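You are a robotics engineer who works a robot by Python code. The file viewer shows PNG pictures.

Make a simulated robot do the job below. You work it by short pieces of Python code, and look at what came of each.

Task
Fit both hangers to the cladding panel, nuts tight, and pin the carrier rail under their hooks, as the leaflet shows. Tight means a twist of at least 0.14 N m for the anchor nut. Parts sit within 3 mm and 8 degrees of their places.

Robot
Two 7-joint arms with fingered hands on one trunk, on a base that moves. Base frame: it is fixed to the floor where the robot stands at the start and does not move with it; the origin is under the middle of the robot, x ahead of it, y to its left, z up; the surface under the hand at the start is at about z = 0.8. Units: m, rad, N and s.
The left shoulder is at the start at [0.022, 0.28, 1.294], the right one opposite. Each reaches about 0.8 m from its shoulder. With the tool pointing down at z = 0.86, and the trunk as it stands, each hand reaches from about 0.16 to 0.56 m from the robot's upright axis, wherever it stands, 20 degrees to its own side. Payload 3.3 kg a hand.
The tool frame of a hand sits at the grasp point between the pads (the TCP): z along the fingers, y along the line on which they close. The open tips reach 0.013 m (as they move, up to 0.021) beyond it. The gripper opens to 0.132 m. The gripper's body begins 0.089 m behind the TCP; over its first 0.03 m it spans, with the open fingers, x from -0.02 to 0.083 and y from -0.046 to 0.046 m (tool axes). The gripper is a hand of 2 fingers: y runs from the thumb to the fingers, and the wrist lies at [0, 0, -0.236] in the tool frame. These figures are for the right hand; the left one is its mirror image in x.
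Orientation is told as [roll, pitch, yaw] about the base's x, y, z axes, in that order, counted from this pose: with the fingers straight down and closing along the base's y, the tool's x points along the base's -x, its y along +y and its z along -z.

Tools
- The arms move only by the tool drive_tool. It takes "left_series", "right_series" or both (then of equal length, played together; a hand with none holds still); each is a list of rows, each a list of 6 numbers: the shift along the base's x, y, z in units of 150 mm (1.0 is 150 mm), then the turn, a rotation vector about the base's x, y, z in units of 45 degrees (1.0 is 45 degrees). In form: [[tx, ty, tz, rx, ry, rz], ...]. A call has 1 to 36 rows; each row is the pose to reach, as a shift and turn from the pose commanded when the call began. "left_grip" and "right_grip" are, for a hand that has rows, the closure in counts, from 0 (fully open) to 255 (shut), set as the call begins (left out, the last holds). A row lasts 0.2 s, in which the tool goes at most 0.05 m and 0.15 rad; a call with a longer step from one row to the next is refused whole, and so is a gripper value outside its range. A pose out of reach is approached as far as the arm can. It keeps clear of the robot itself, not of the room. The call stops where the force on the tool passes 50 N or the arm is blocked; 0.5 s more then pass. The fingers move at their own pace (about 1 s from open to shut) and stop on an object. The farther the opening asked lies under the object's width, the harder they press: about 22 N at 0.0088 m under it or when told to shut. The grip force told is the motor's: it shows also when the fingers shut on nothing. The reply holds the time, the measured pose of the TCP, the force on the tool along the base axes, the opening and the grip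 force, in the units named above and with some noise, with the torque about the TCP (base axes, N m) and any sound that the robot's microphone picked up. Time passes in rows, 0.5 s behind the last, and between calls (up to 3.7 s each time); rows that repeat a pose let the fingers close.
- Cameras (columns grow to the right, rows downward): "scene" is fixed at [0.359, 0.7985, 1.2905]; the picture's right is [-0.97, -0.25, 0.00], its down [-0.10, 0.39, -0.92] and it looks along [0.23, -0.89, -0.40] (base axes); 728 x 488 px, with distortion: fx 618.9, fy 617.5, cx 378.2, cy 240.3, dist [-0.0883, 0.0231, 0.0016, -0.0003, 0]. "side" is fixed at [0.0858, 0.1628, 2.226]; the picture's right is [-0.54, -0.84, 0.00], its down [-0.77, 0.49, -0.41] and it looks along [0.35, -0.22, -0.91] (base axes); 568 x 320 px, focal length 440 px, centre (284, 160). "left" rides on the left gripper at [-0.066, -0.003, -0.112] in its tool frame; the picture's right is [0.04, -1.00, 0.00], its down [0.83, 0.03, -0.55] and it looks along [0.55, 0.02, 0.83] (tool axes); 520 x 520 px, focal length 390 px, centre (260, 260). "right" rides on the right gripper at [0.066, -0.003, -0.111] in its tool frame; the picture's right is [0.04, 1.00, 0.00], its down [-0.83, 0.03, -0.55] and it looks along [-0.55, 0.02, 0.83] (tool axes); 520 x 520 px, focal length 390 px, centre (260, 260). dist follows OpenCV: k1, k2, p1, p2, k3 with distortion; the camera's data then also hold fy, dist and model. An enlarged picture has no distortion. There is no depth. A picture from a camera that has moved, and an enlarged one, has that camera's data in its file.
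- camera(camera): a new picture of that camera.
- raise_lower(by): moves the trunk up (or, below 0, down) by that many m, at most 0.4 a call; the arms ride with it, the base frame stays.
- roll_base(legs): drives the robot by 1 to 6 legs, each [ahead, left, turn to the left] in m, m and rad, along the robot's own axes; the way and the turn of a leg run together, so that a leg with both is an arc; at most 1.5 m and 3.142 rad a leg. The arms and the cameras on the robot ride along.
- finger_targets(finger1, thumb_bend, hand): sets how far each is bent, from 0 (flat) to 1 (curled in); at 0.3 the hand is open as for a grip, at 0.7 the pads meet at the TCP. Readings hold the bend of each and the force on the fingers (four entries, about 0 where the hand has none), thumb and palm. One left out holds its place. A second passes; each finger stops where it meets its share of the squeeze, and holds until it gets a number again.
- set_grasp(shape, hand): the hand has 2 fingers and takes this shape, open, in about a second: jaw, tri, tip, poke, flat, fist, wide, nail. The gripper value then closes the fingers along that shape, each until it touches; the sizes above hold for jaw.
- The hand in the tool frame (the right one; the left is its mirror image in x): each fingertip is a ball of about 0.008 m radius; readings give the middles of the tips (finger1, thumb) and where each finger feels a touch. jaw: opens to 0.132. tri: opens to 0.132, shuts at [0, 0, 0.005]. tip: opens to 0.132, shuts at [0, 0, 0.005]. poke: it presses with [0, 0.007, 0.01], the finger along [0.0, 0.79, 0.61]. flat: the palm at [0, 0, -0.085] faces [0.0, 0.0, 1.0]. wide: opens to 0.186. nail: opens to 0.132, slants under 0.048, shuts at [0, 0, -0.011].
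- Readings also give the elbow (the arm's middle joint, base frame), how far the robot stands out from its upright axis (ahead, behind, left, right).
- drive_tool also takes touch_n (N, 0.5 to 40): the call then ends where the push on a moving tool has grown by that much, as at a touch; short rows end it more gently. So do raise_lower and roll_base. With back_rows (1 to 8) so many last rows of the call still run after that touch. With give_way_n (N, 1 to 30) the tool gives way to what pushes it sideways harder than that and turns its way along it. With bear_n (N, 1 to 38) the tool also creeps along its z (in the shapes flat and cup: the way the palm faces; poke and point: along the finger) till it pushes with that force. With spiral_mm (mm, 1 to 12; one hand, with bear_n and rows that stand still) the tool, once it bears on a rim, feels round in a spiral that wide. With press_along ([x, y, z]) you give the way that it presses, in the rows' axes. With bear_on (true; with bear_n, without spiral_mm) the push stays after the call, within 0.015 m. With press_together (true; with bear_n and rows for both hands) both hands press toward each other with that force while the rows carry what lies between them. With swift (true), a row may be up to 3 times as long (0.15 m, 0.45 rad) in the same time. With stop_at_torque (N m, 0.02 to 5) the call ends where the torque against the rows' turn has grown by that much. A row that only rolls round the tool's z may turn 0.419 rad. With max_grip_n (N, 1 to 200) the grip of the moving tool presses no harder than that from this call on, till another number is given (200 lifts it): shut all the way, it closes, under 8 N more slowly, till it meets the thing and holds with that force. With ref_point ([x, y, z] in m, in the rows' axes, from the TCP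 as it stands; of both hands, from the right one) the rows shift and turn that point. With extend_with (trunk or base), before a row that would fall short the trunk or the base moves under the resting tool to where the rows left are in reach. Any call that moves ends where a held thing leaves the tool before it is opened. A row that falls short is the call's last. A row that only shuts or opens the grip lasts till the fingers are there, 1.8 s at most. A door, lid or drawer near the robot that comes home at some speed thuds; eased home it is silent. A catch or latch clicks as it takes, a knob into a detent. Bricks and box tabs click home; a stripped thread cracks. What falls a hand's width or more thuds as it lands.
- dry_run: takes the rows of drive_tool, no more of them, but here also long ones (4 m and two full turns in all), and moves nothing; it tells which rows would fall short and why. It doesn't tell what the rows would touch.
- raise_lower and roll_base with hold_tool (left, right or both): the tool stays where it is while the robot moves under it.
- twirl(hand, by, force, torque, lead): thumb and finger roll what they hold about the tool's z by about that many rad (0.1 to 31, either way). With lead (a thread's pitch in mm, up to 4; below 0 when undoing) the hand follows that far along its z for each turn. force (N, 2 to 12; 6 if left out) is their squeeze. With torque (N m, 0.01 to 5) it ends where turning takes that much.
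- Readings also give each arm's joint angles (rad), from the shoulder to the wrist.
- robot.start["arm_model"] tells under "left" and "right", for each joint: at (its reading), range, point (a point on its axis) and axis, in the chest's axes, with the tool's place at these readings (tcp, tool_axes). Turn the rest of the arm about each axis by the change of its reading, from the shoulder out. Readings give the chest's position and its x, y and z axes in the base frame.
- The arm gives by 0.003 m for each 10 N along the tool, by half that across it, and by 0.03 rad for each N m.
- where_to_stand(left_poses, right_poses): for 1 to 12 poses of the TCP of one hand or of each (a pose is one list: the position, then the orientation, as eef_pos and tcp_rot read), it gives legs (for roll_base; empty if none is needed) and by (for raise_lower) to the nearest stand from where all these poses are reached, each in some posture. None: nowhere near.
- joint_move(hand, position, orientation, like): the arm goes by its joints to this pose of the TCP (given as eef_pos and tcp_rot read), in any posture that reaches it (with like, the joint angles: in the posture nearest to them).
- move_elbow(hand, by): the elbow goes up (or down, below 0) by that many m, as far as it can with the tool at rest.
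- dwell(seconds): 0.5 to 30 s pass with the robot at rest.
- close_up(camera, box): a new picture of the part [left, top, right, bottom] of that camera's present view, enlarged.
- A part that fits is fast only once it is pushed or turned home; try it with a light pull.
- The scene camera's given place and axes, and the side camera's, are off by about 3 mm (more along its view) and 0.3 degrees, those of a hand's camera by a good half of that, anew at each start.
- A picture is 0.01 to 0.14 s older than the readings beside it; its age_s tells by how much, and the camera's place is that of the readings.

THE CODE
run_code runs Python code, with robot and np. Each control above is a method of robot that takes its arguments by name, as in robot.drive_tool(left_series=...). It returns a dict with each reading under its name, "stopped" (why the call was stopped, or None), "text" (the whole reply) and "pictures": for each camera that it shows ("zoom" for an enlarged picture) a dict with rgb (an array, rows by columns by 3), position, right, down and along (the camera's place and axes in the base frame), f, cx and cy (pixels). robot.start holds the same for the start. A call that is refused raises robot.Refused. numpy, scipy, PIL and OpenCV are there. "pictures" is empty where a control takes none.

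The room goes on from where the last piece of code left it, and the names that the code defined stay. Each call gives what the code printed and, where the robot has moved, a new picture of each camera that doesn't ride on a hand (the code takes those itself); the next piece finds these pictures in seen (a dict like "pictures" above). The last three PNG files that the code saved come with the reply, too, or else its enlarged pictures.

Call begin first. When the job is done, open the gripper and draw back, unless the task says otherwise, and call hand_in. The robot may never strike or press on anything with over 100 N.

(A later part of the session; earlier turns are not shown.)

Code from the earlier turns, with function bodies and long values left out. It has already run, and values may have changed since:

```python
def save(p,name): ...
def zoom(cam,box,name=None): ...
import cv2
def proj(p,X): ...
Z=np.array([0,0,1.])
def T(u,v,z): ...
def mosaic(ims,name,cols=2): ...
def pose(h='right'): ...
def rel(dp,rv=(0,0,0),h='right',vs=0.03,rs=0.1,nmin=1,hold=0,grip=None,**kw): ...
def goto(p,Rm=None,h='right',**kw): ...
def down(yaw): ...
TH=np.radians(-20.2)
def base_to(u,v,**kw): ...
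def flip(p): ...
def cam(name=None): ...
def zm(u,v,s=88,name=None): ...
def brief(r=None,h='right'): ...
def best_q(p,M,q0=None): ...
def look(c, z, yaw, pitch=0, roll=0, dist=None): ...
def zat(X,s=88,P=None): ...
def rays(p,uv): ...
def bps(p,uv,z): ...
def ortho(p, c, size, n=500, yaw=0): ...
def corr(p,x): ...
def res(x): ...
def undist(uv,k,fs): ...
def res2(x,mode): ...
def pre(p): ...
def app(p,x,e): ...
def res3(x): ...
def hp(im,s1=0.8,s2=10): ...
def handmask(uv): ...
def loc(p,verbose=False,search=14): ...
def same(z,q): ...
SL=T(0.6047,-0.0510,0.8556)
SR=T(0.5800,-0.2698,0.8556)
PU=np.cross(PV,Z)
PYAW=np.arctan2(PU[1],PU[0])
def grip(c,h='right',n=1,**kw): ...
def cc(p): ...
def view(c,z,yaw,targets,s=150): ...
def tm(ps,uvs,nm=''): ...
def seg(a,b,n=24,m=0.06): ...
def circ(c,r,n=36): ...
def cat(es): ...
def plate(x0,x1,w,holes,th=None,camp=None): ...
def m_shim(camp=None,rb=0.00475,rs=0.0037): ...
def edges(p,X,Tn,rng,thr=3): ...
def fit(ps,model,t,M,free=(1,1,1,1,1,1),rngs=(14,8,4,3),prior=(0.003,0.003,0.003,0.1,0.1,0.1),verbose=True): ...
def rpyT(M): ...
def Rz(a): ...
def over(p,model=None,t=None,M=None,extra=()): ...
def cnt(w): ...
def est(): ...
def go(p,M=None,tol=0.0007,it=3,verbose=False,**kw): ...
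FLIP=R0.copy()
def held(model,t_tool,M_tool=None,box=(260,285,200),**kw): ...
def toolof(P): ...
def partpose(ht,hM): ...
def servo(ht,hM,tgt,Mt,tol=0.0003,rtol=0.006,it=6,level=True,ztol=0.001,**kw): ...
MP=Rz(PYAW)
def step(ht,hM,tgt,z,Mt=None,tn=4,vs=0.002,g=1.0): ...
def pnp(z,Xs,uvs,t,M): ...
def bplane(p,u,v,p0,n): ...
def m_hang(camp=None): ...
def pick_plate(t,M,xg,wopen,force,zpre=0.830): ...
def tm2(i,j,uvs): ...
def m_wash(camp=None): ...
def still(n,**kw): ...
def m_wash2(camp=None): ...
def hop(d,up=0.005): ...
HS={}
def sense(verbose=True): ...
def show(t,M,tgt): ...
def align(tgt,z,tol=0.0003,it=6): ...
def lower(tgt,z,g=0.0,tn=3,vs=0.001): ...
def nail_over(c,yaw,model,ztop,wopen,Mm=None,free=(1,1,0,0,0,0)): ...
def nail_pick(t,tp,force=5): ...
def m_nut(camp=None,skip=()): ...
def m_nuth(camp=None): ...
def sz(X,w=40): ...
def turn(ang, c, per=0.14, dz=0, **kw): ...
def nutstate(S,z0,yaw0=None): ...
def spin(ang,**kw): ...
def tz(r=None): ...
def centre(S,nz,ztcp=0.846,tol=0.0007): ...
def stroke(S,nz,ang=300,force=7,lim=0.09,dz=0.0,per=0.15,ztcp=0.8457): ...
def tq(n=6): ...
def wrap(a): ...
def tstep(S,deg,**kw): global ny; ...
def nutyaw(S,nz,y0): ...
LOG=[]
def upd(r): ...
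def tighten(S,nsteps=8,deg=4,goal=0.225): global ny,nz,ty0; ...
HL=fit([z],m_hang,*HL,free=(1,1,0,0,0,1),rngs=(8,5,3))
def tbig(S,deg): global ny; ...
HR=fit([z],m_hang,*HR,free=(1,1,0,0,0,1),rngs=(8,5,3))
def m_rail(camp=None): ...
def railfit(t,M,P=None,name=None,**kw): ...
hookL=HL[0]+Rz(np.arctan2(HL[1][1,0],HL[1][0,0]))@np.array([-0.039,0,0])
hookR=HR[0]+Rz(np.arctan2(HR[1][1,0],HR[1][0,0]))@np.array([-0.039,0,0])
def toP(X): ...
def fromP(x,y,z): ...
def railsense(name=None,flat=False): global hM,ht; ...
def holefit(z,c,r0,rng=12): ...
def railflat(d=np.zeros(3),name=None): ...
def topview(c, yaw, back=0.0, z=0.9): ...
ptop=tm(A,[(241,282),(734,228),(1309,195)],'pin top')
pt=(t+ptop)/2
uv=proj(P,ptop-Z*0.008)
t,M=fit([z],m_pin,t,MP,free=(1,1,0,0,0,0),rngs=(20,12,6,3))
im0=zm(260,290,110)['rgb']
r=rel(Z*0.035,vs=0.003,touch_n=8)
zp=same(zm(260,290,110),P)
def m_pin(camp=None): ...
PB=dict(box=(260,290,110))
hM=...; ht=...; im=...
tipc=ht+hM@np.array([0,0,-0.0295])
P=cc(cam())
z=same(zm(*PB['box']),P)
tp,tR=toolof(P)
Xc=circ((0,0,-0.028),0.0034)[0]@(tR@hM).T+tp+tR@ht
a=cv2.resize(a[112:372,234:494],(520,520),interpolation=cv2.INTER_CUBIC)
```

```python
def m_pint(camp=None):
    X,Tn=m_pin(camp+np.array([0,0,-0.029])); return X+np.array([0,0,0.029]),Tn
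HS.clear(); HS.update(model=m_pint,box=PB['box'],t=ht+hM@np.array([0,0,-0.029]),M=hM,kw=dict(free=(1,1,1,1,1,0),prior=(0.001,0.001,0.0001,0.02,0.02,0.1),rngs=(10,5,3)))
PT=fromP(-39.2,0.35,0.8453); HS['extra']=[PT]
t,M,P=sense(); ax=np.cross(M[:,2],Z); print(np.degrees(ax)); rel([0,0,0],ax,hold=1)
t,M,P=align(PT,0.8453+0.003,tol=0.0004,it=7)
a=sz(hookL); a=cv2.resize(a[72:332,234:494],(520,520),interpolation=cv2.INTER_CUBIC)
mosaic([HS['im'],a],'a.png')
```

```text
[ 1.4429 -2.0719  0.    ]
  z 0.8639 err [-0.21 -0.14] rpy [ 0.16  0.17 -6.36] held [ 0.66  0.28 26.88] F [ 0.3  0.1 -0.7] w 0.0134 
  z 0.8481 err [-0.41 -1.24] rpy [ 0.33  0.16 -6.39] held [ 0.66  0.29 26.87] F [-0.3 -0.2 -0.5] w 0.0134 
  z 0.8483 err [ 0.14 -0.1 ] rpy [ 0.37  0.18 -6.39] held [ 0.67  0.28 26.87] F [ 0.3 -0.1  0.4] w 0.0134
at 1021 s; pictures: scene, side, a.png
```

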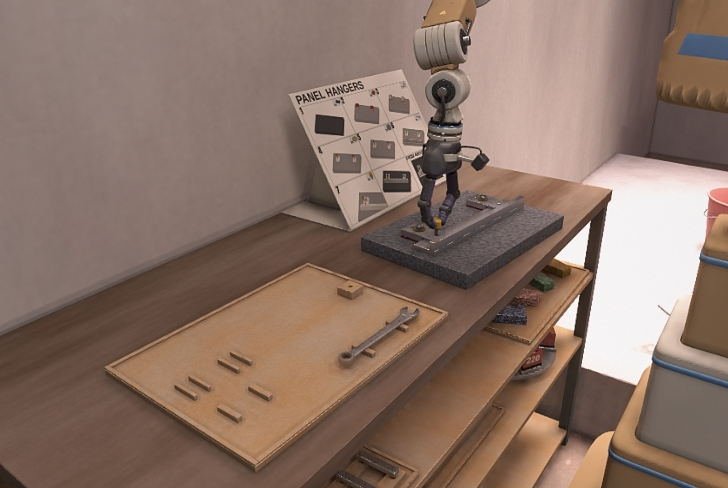

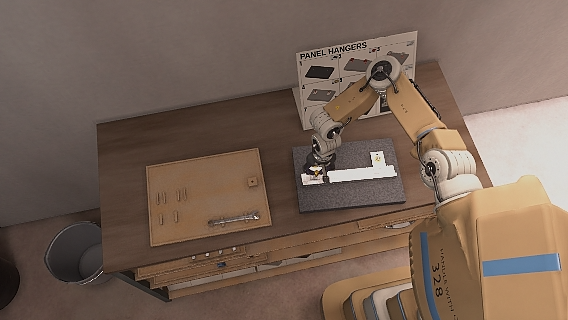

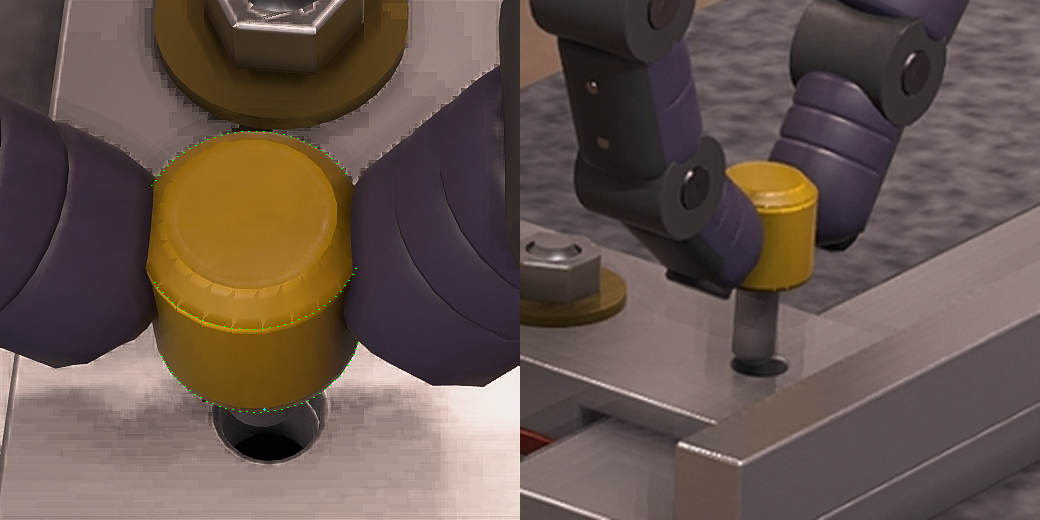

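```python
HS['z']=0.0281
t,M,P=sense(); show(t,M,PT)
ims=[]
for zt,g in [(0.8435,0.8),(0.838,0.3),(0.8335,0.2),(0.829,0.0)]:
    t,M,r=lower(PT,zt,g=g,tn=4); a=sz(hookL); ims.append(cv2.resize(a[72:332,234:494],(520,520),interpolation=cv2.INTER_CUBIC))
    if r['stopped']: break
print(r['right_touch'])
mosaic(ims+[HS['im']],'a.png',3)
```

```text
z 0.8471 err [-0.46 -0.1 ] rpy [ 0.37  0.19 -6.39] held [ 0.1  0.3 28.1] F [ 0.3 -0.1  0.4] w 0.0134 
  z 0.8442 err [-0.27  0.15] rpy [ 0.36  0.44 -6.38] held [ 0.17  0.3  28.1 ] F [-0.2 -0.2  0.4] w 0.0134 
  z 0.8375 err [ 0.07 -0.14] rpy [ 0.56 -1.5  -6.39] held [-0.73  0.41 28.1 ] F [ 0.6 -0.5  0.4] w 0.0134 
  z 0.8335 err [ 0.09 -0.17] rpy [ 0.12 -0.81 -6.4 ] held [-0.16  0.26 28.1 ] F [ 0.   0.2 -0.7] w 0.0134 
  z 0.8325 err [-0.   -0.19] rpy [-0.56 -0.57 -6.38] held [-0.13  0.21 28.1 ] F [0.2 0.4 1. ] w 0.0135 STOP
[[0.0003, 0.0093, 0.0038], [-0.0002, -0.0068, 0.004]]
at 1026 s; pictures: scene, side, a.png
```

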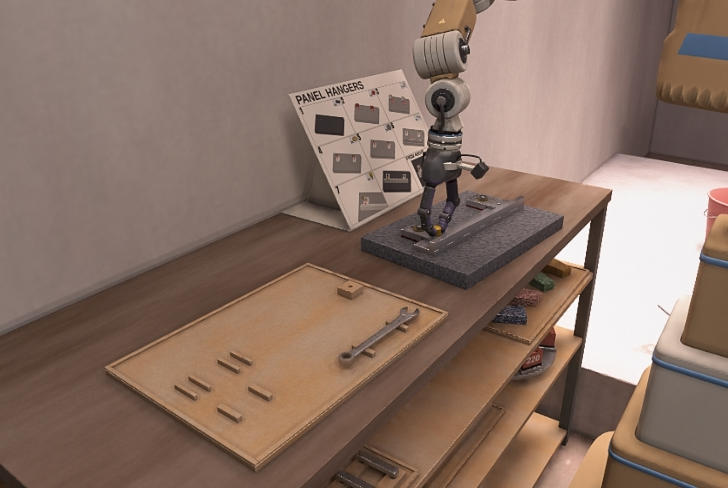

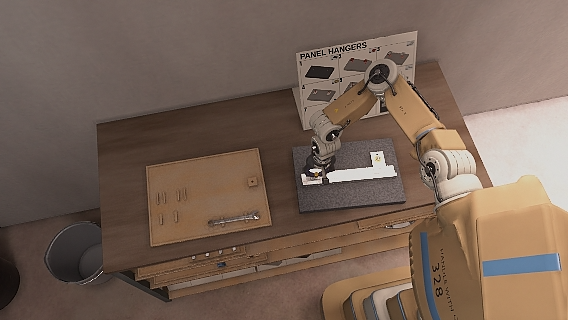

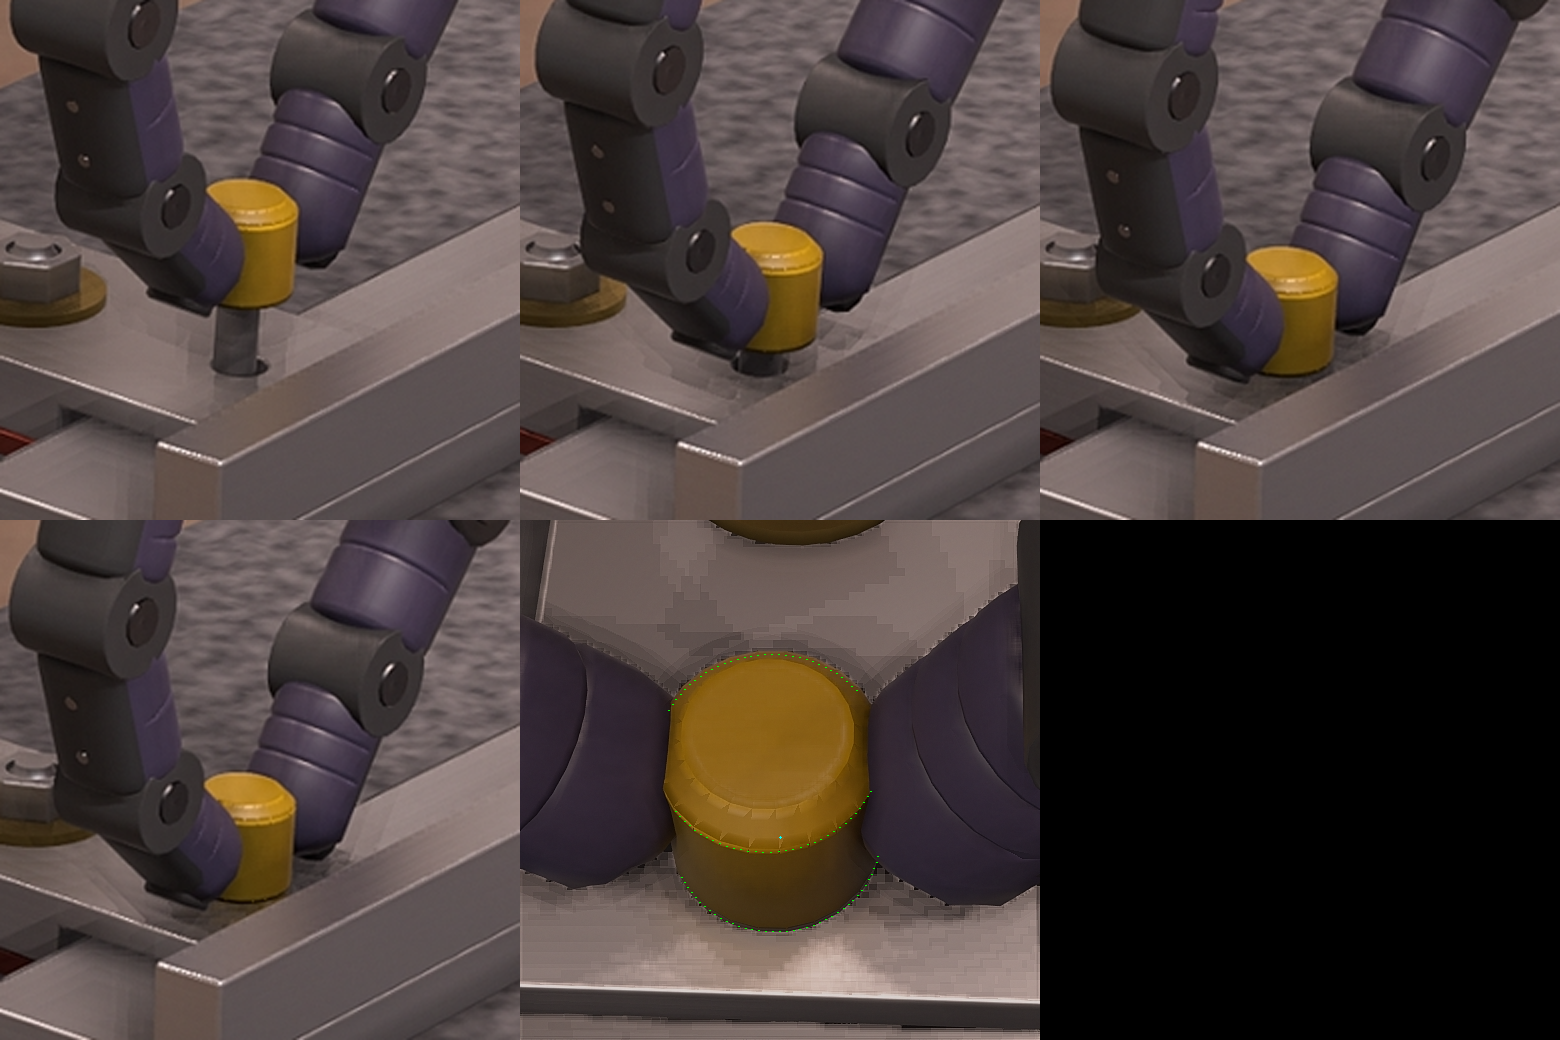

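```python
r=still(6,bear_n=6); brief(r); t,M,P=sense(); show(t,M,PT)
rel(Z*0.001); r=grip(cnt(0.034)); rel(Z*0.04,vs=0.008); grip(0)
ptg=np.r_[hookL[:2],0.8613]; obs=[];ims=[]
for yaw in (-6.4,84,170):
    p,M=look(np.r_[hookL[:2],0.85]+PU*0.012,0.91,yaw); goto(p,M,hold=1); P=loc(cam())
    uv=proj(P,np.r_[hookL[:2],0.85]+PU*0.012); z=same(zm(uv[0],uv[1],220),P); ims.append(z['rgb'])
    uv=proj(P,ptg-Z*0.008); obs.append(same(zm(uv[0],uv[1],88),P))
    if yaw<0:
        HL2=fit([z],m_hang,*HL,free=(1,1,0,0,0,1),rngs=(8,5,3)); print('hanger L',toP(HL2[0]))
t,M=fit(obs,m_pin,ptg,MP,free=(1,1,1,1,1,0),rngs=(14,8,4,3)); print('pin top',toP(t))
mosaic(ims+[over(o,m_pin,t,M) for o in obs],'a.png',3)
```

```text
t 1027.6 T [ 0.5641 -0.0477  0.8593] rot [ 2.18 -1.15 -6.33] F [0.4 0.  4.4] Tq [-0.06, 0.03, 0.0] w 0.0134 gf 12.2 stop None
  z 0.8321 err [0.13 0.1 ] rpy [-0.95 -0.93 -6.34] held [-0.3   0.25 28.1 ] F [0.4 0.  4.4] w 0.0134 
fit n 178 med 0.67 inl 0.66 T [ 0.6043 -0.0514  0.8453] rpy [ 0.49 -0.77 -7.  ]
hanger L [ -0.4   -0.43 845.35]
fit n 319 med 0.57 inl 0.75 T [ 0.5654 -0.0457  0.8619] rpy [-0.2  -0.08 -6.44]
pin top [-39.68   0.87 861.89]
at 1040 s; pictures: scene, side, a.png
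```

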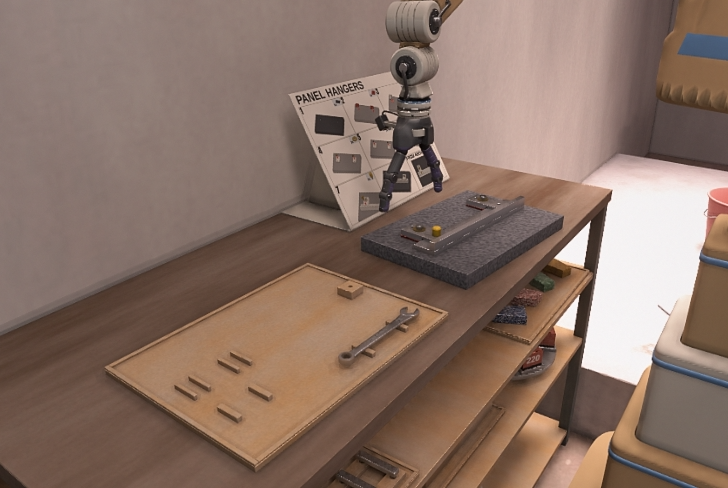

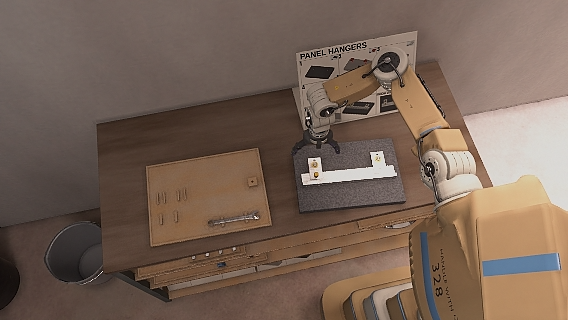

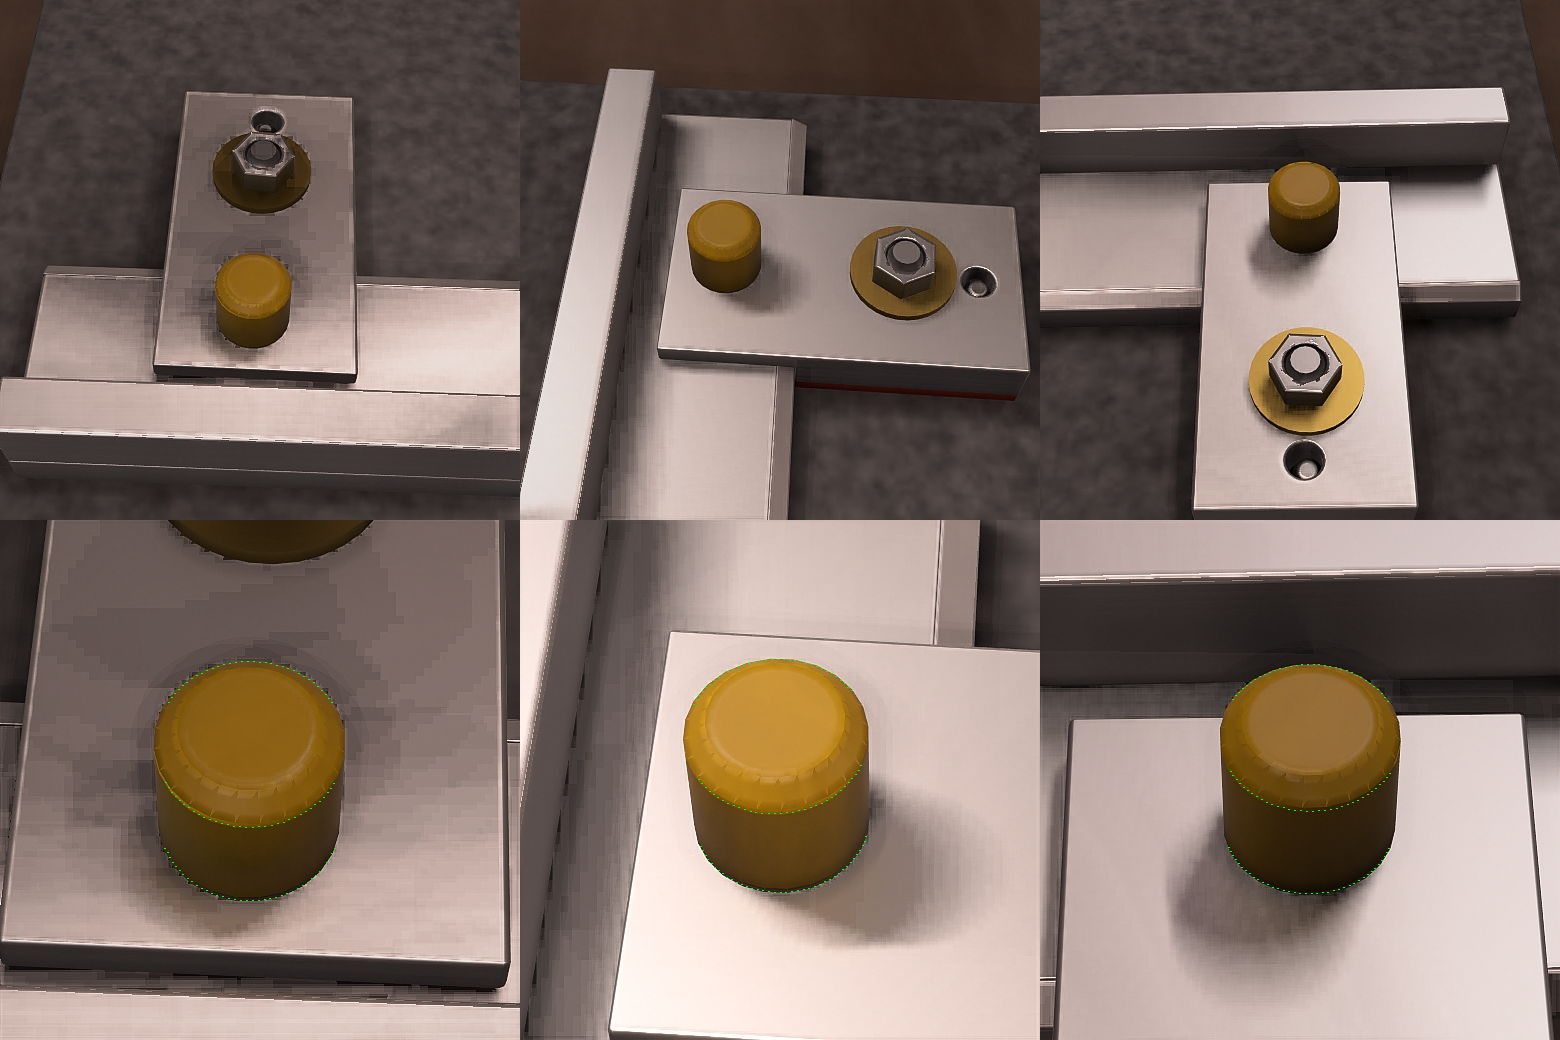

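```python
p,M=look(np.r_[SL[:2],0.853],0.885,84); goto(p,M,hold=1); nutstate(SL,0.8543)
goto(T(0.56,-0.14,0.92),down(PYAW)); base_to(0.05,-0.35)
ims=[]
for yaw in (84,-6.4):
    c=np.r_[hookR[:2],0.85]+PU*0.012
    p,M=look(c,0.91,yaw); goto(p,M,hold=1); P=loc(cam())
    uv=proj(P,c); z=same(zm(uv[0],uv[1],240),P); ims.append(z['rgb'])
    nutstate(SR,0.8545)
HR2=fit([z],m_hang,*HR,free=(1,1,0,0,0,1),rngs=(8,5,3)); print('hanger R',toP(HR2[0]))
Xr=np.array([fromP(x,y,zz) for x,zz in [(-72.2,0.856),(-61,0.856),(-27.2,0.84)] for y in np.linspace(-270,-170,21)]+[fromP(x,-270,0.856) for x in np.linspace(-72,-61,5)])
ims.append(over(z,extra=[Xr]))
mosaic(ims,'a.png',3)
```

```text
nut top z 0.8543 xy [ 0.02 -0.03] yaw 19.6 vs hand -4.3 score 0.94 | tcp [ -2.52 -29.36] 0.886
base [ 0.0553 -0.3522 90.1009] None
  nut top z 0.8541 xy [-0.04  0.02] yaw 17.3 vs hand -6.9 score 0.7 | tcp [-30.57 -43.43] 0.9102
  nut top z 0.8542 xy [-0.01 -0.01] yaw 16.7 vs hand 23.3 score 0.7 | tcp [-74.47   6.85] 0.9113
fit n 204 med 0.57 inl 0.79 T [ 0.5805 -0.2699  0.8451] rpy [ 0.17 -0.82 -6.95]
hanger R [   0.53 -220.24  845.09]
at 1057 s; pictures: scene, side, a.png
```

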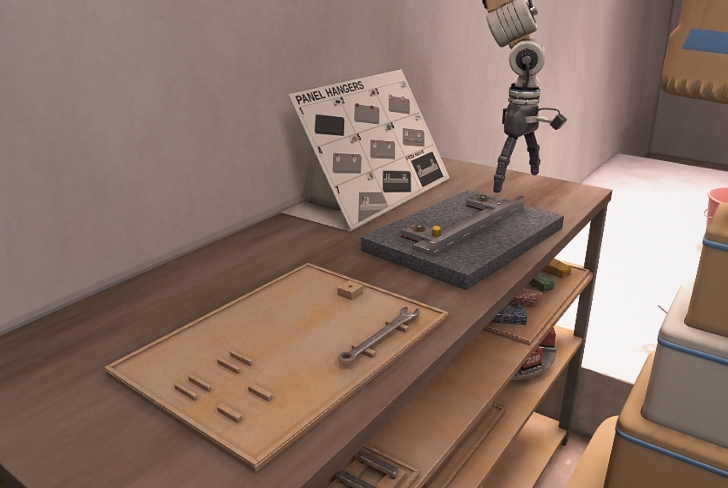

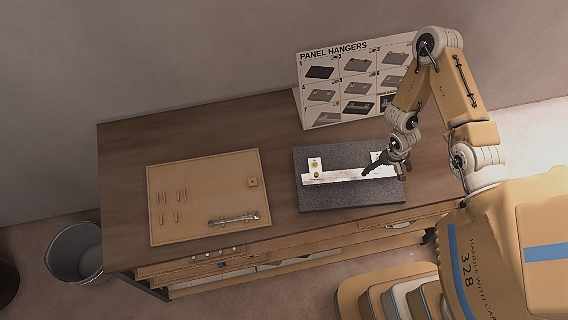

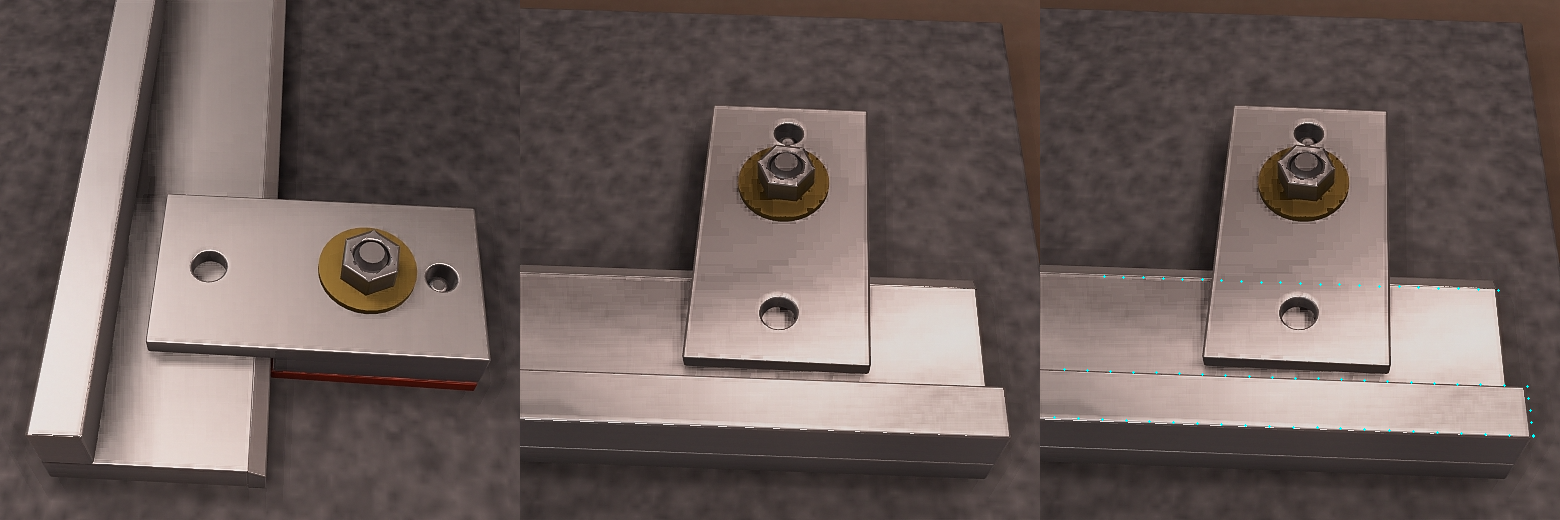

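```python
goto(T(0.50,-0.12,0.99),down(TH)); base_to(-0.1,-0.15); brief(); brief(None,'left')
upd(robot.dwell(seconds=2))
save(zoom('scene',[350,165,580,295]),'a.png'); save(zoom('side',[135,120,420,255]),'b.png'); print(LOG)
```

```text
base [-0.1024 -0.1517 90.4446] None
t 1061.6 T [0.3435 0.0782 0.9931] rot [ 0.06 -0.17  0.03] F [-0.7 -0.4  0. ] Tq [0.0, 0.02, -0.01] w 0.1314 gf 0.0 stop None
t 1061.6 T [-0.363   0.1295  0.9994] rot [ 0.11  0.06 90.27] F [0.4 0.5 0.6] Tq [0.0, 0.01, -0.01] w 0.132 gf 0.0 stop None
[]
at 1064 s; pictures: scene, side, a.png, b.png
```

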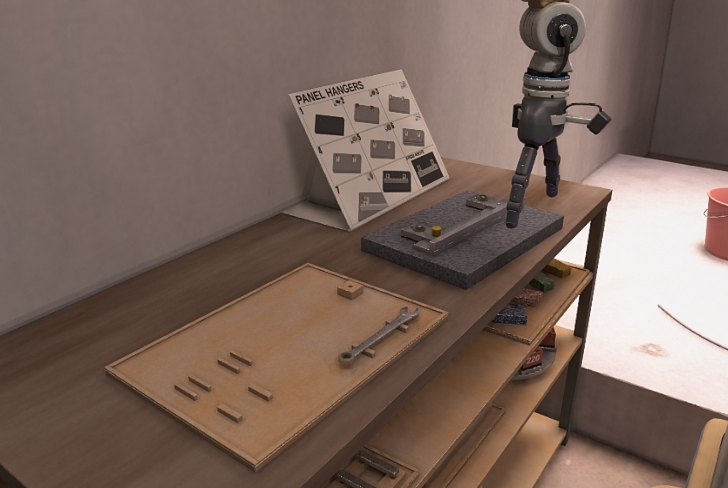

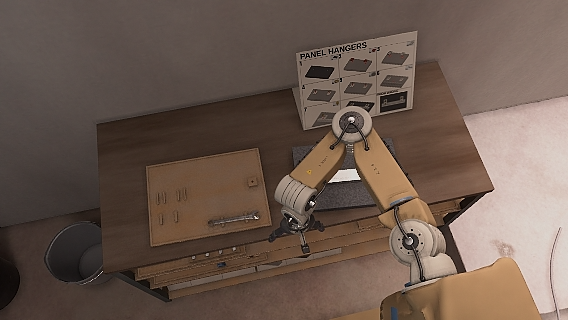

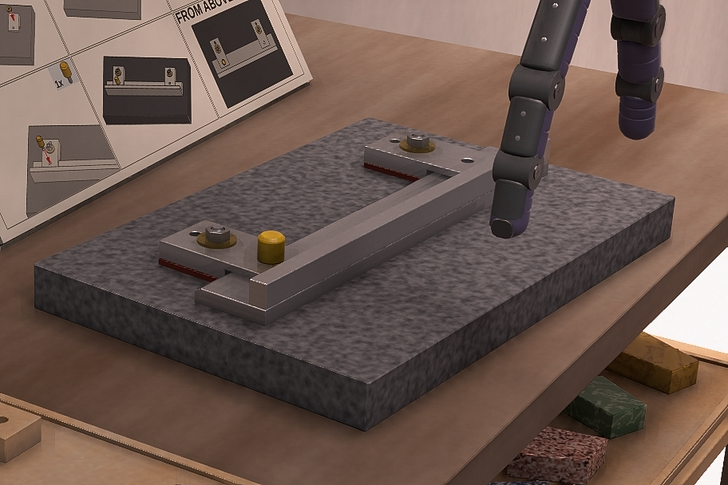

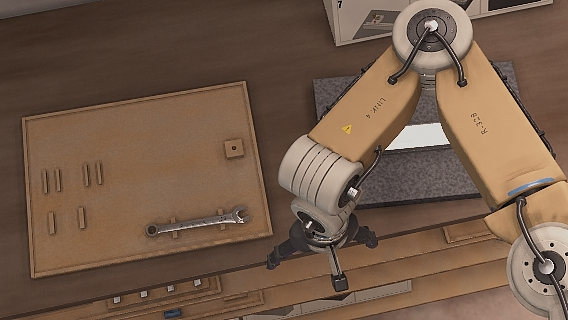

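Request:
hand_in()

```text
Handed in.
```

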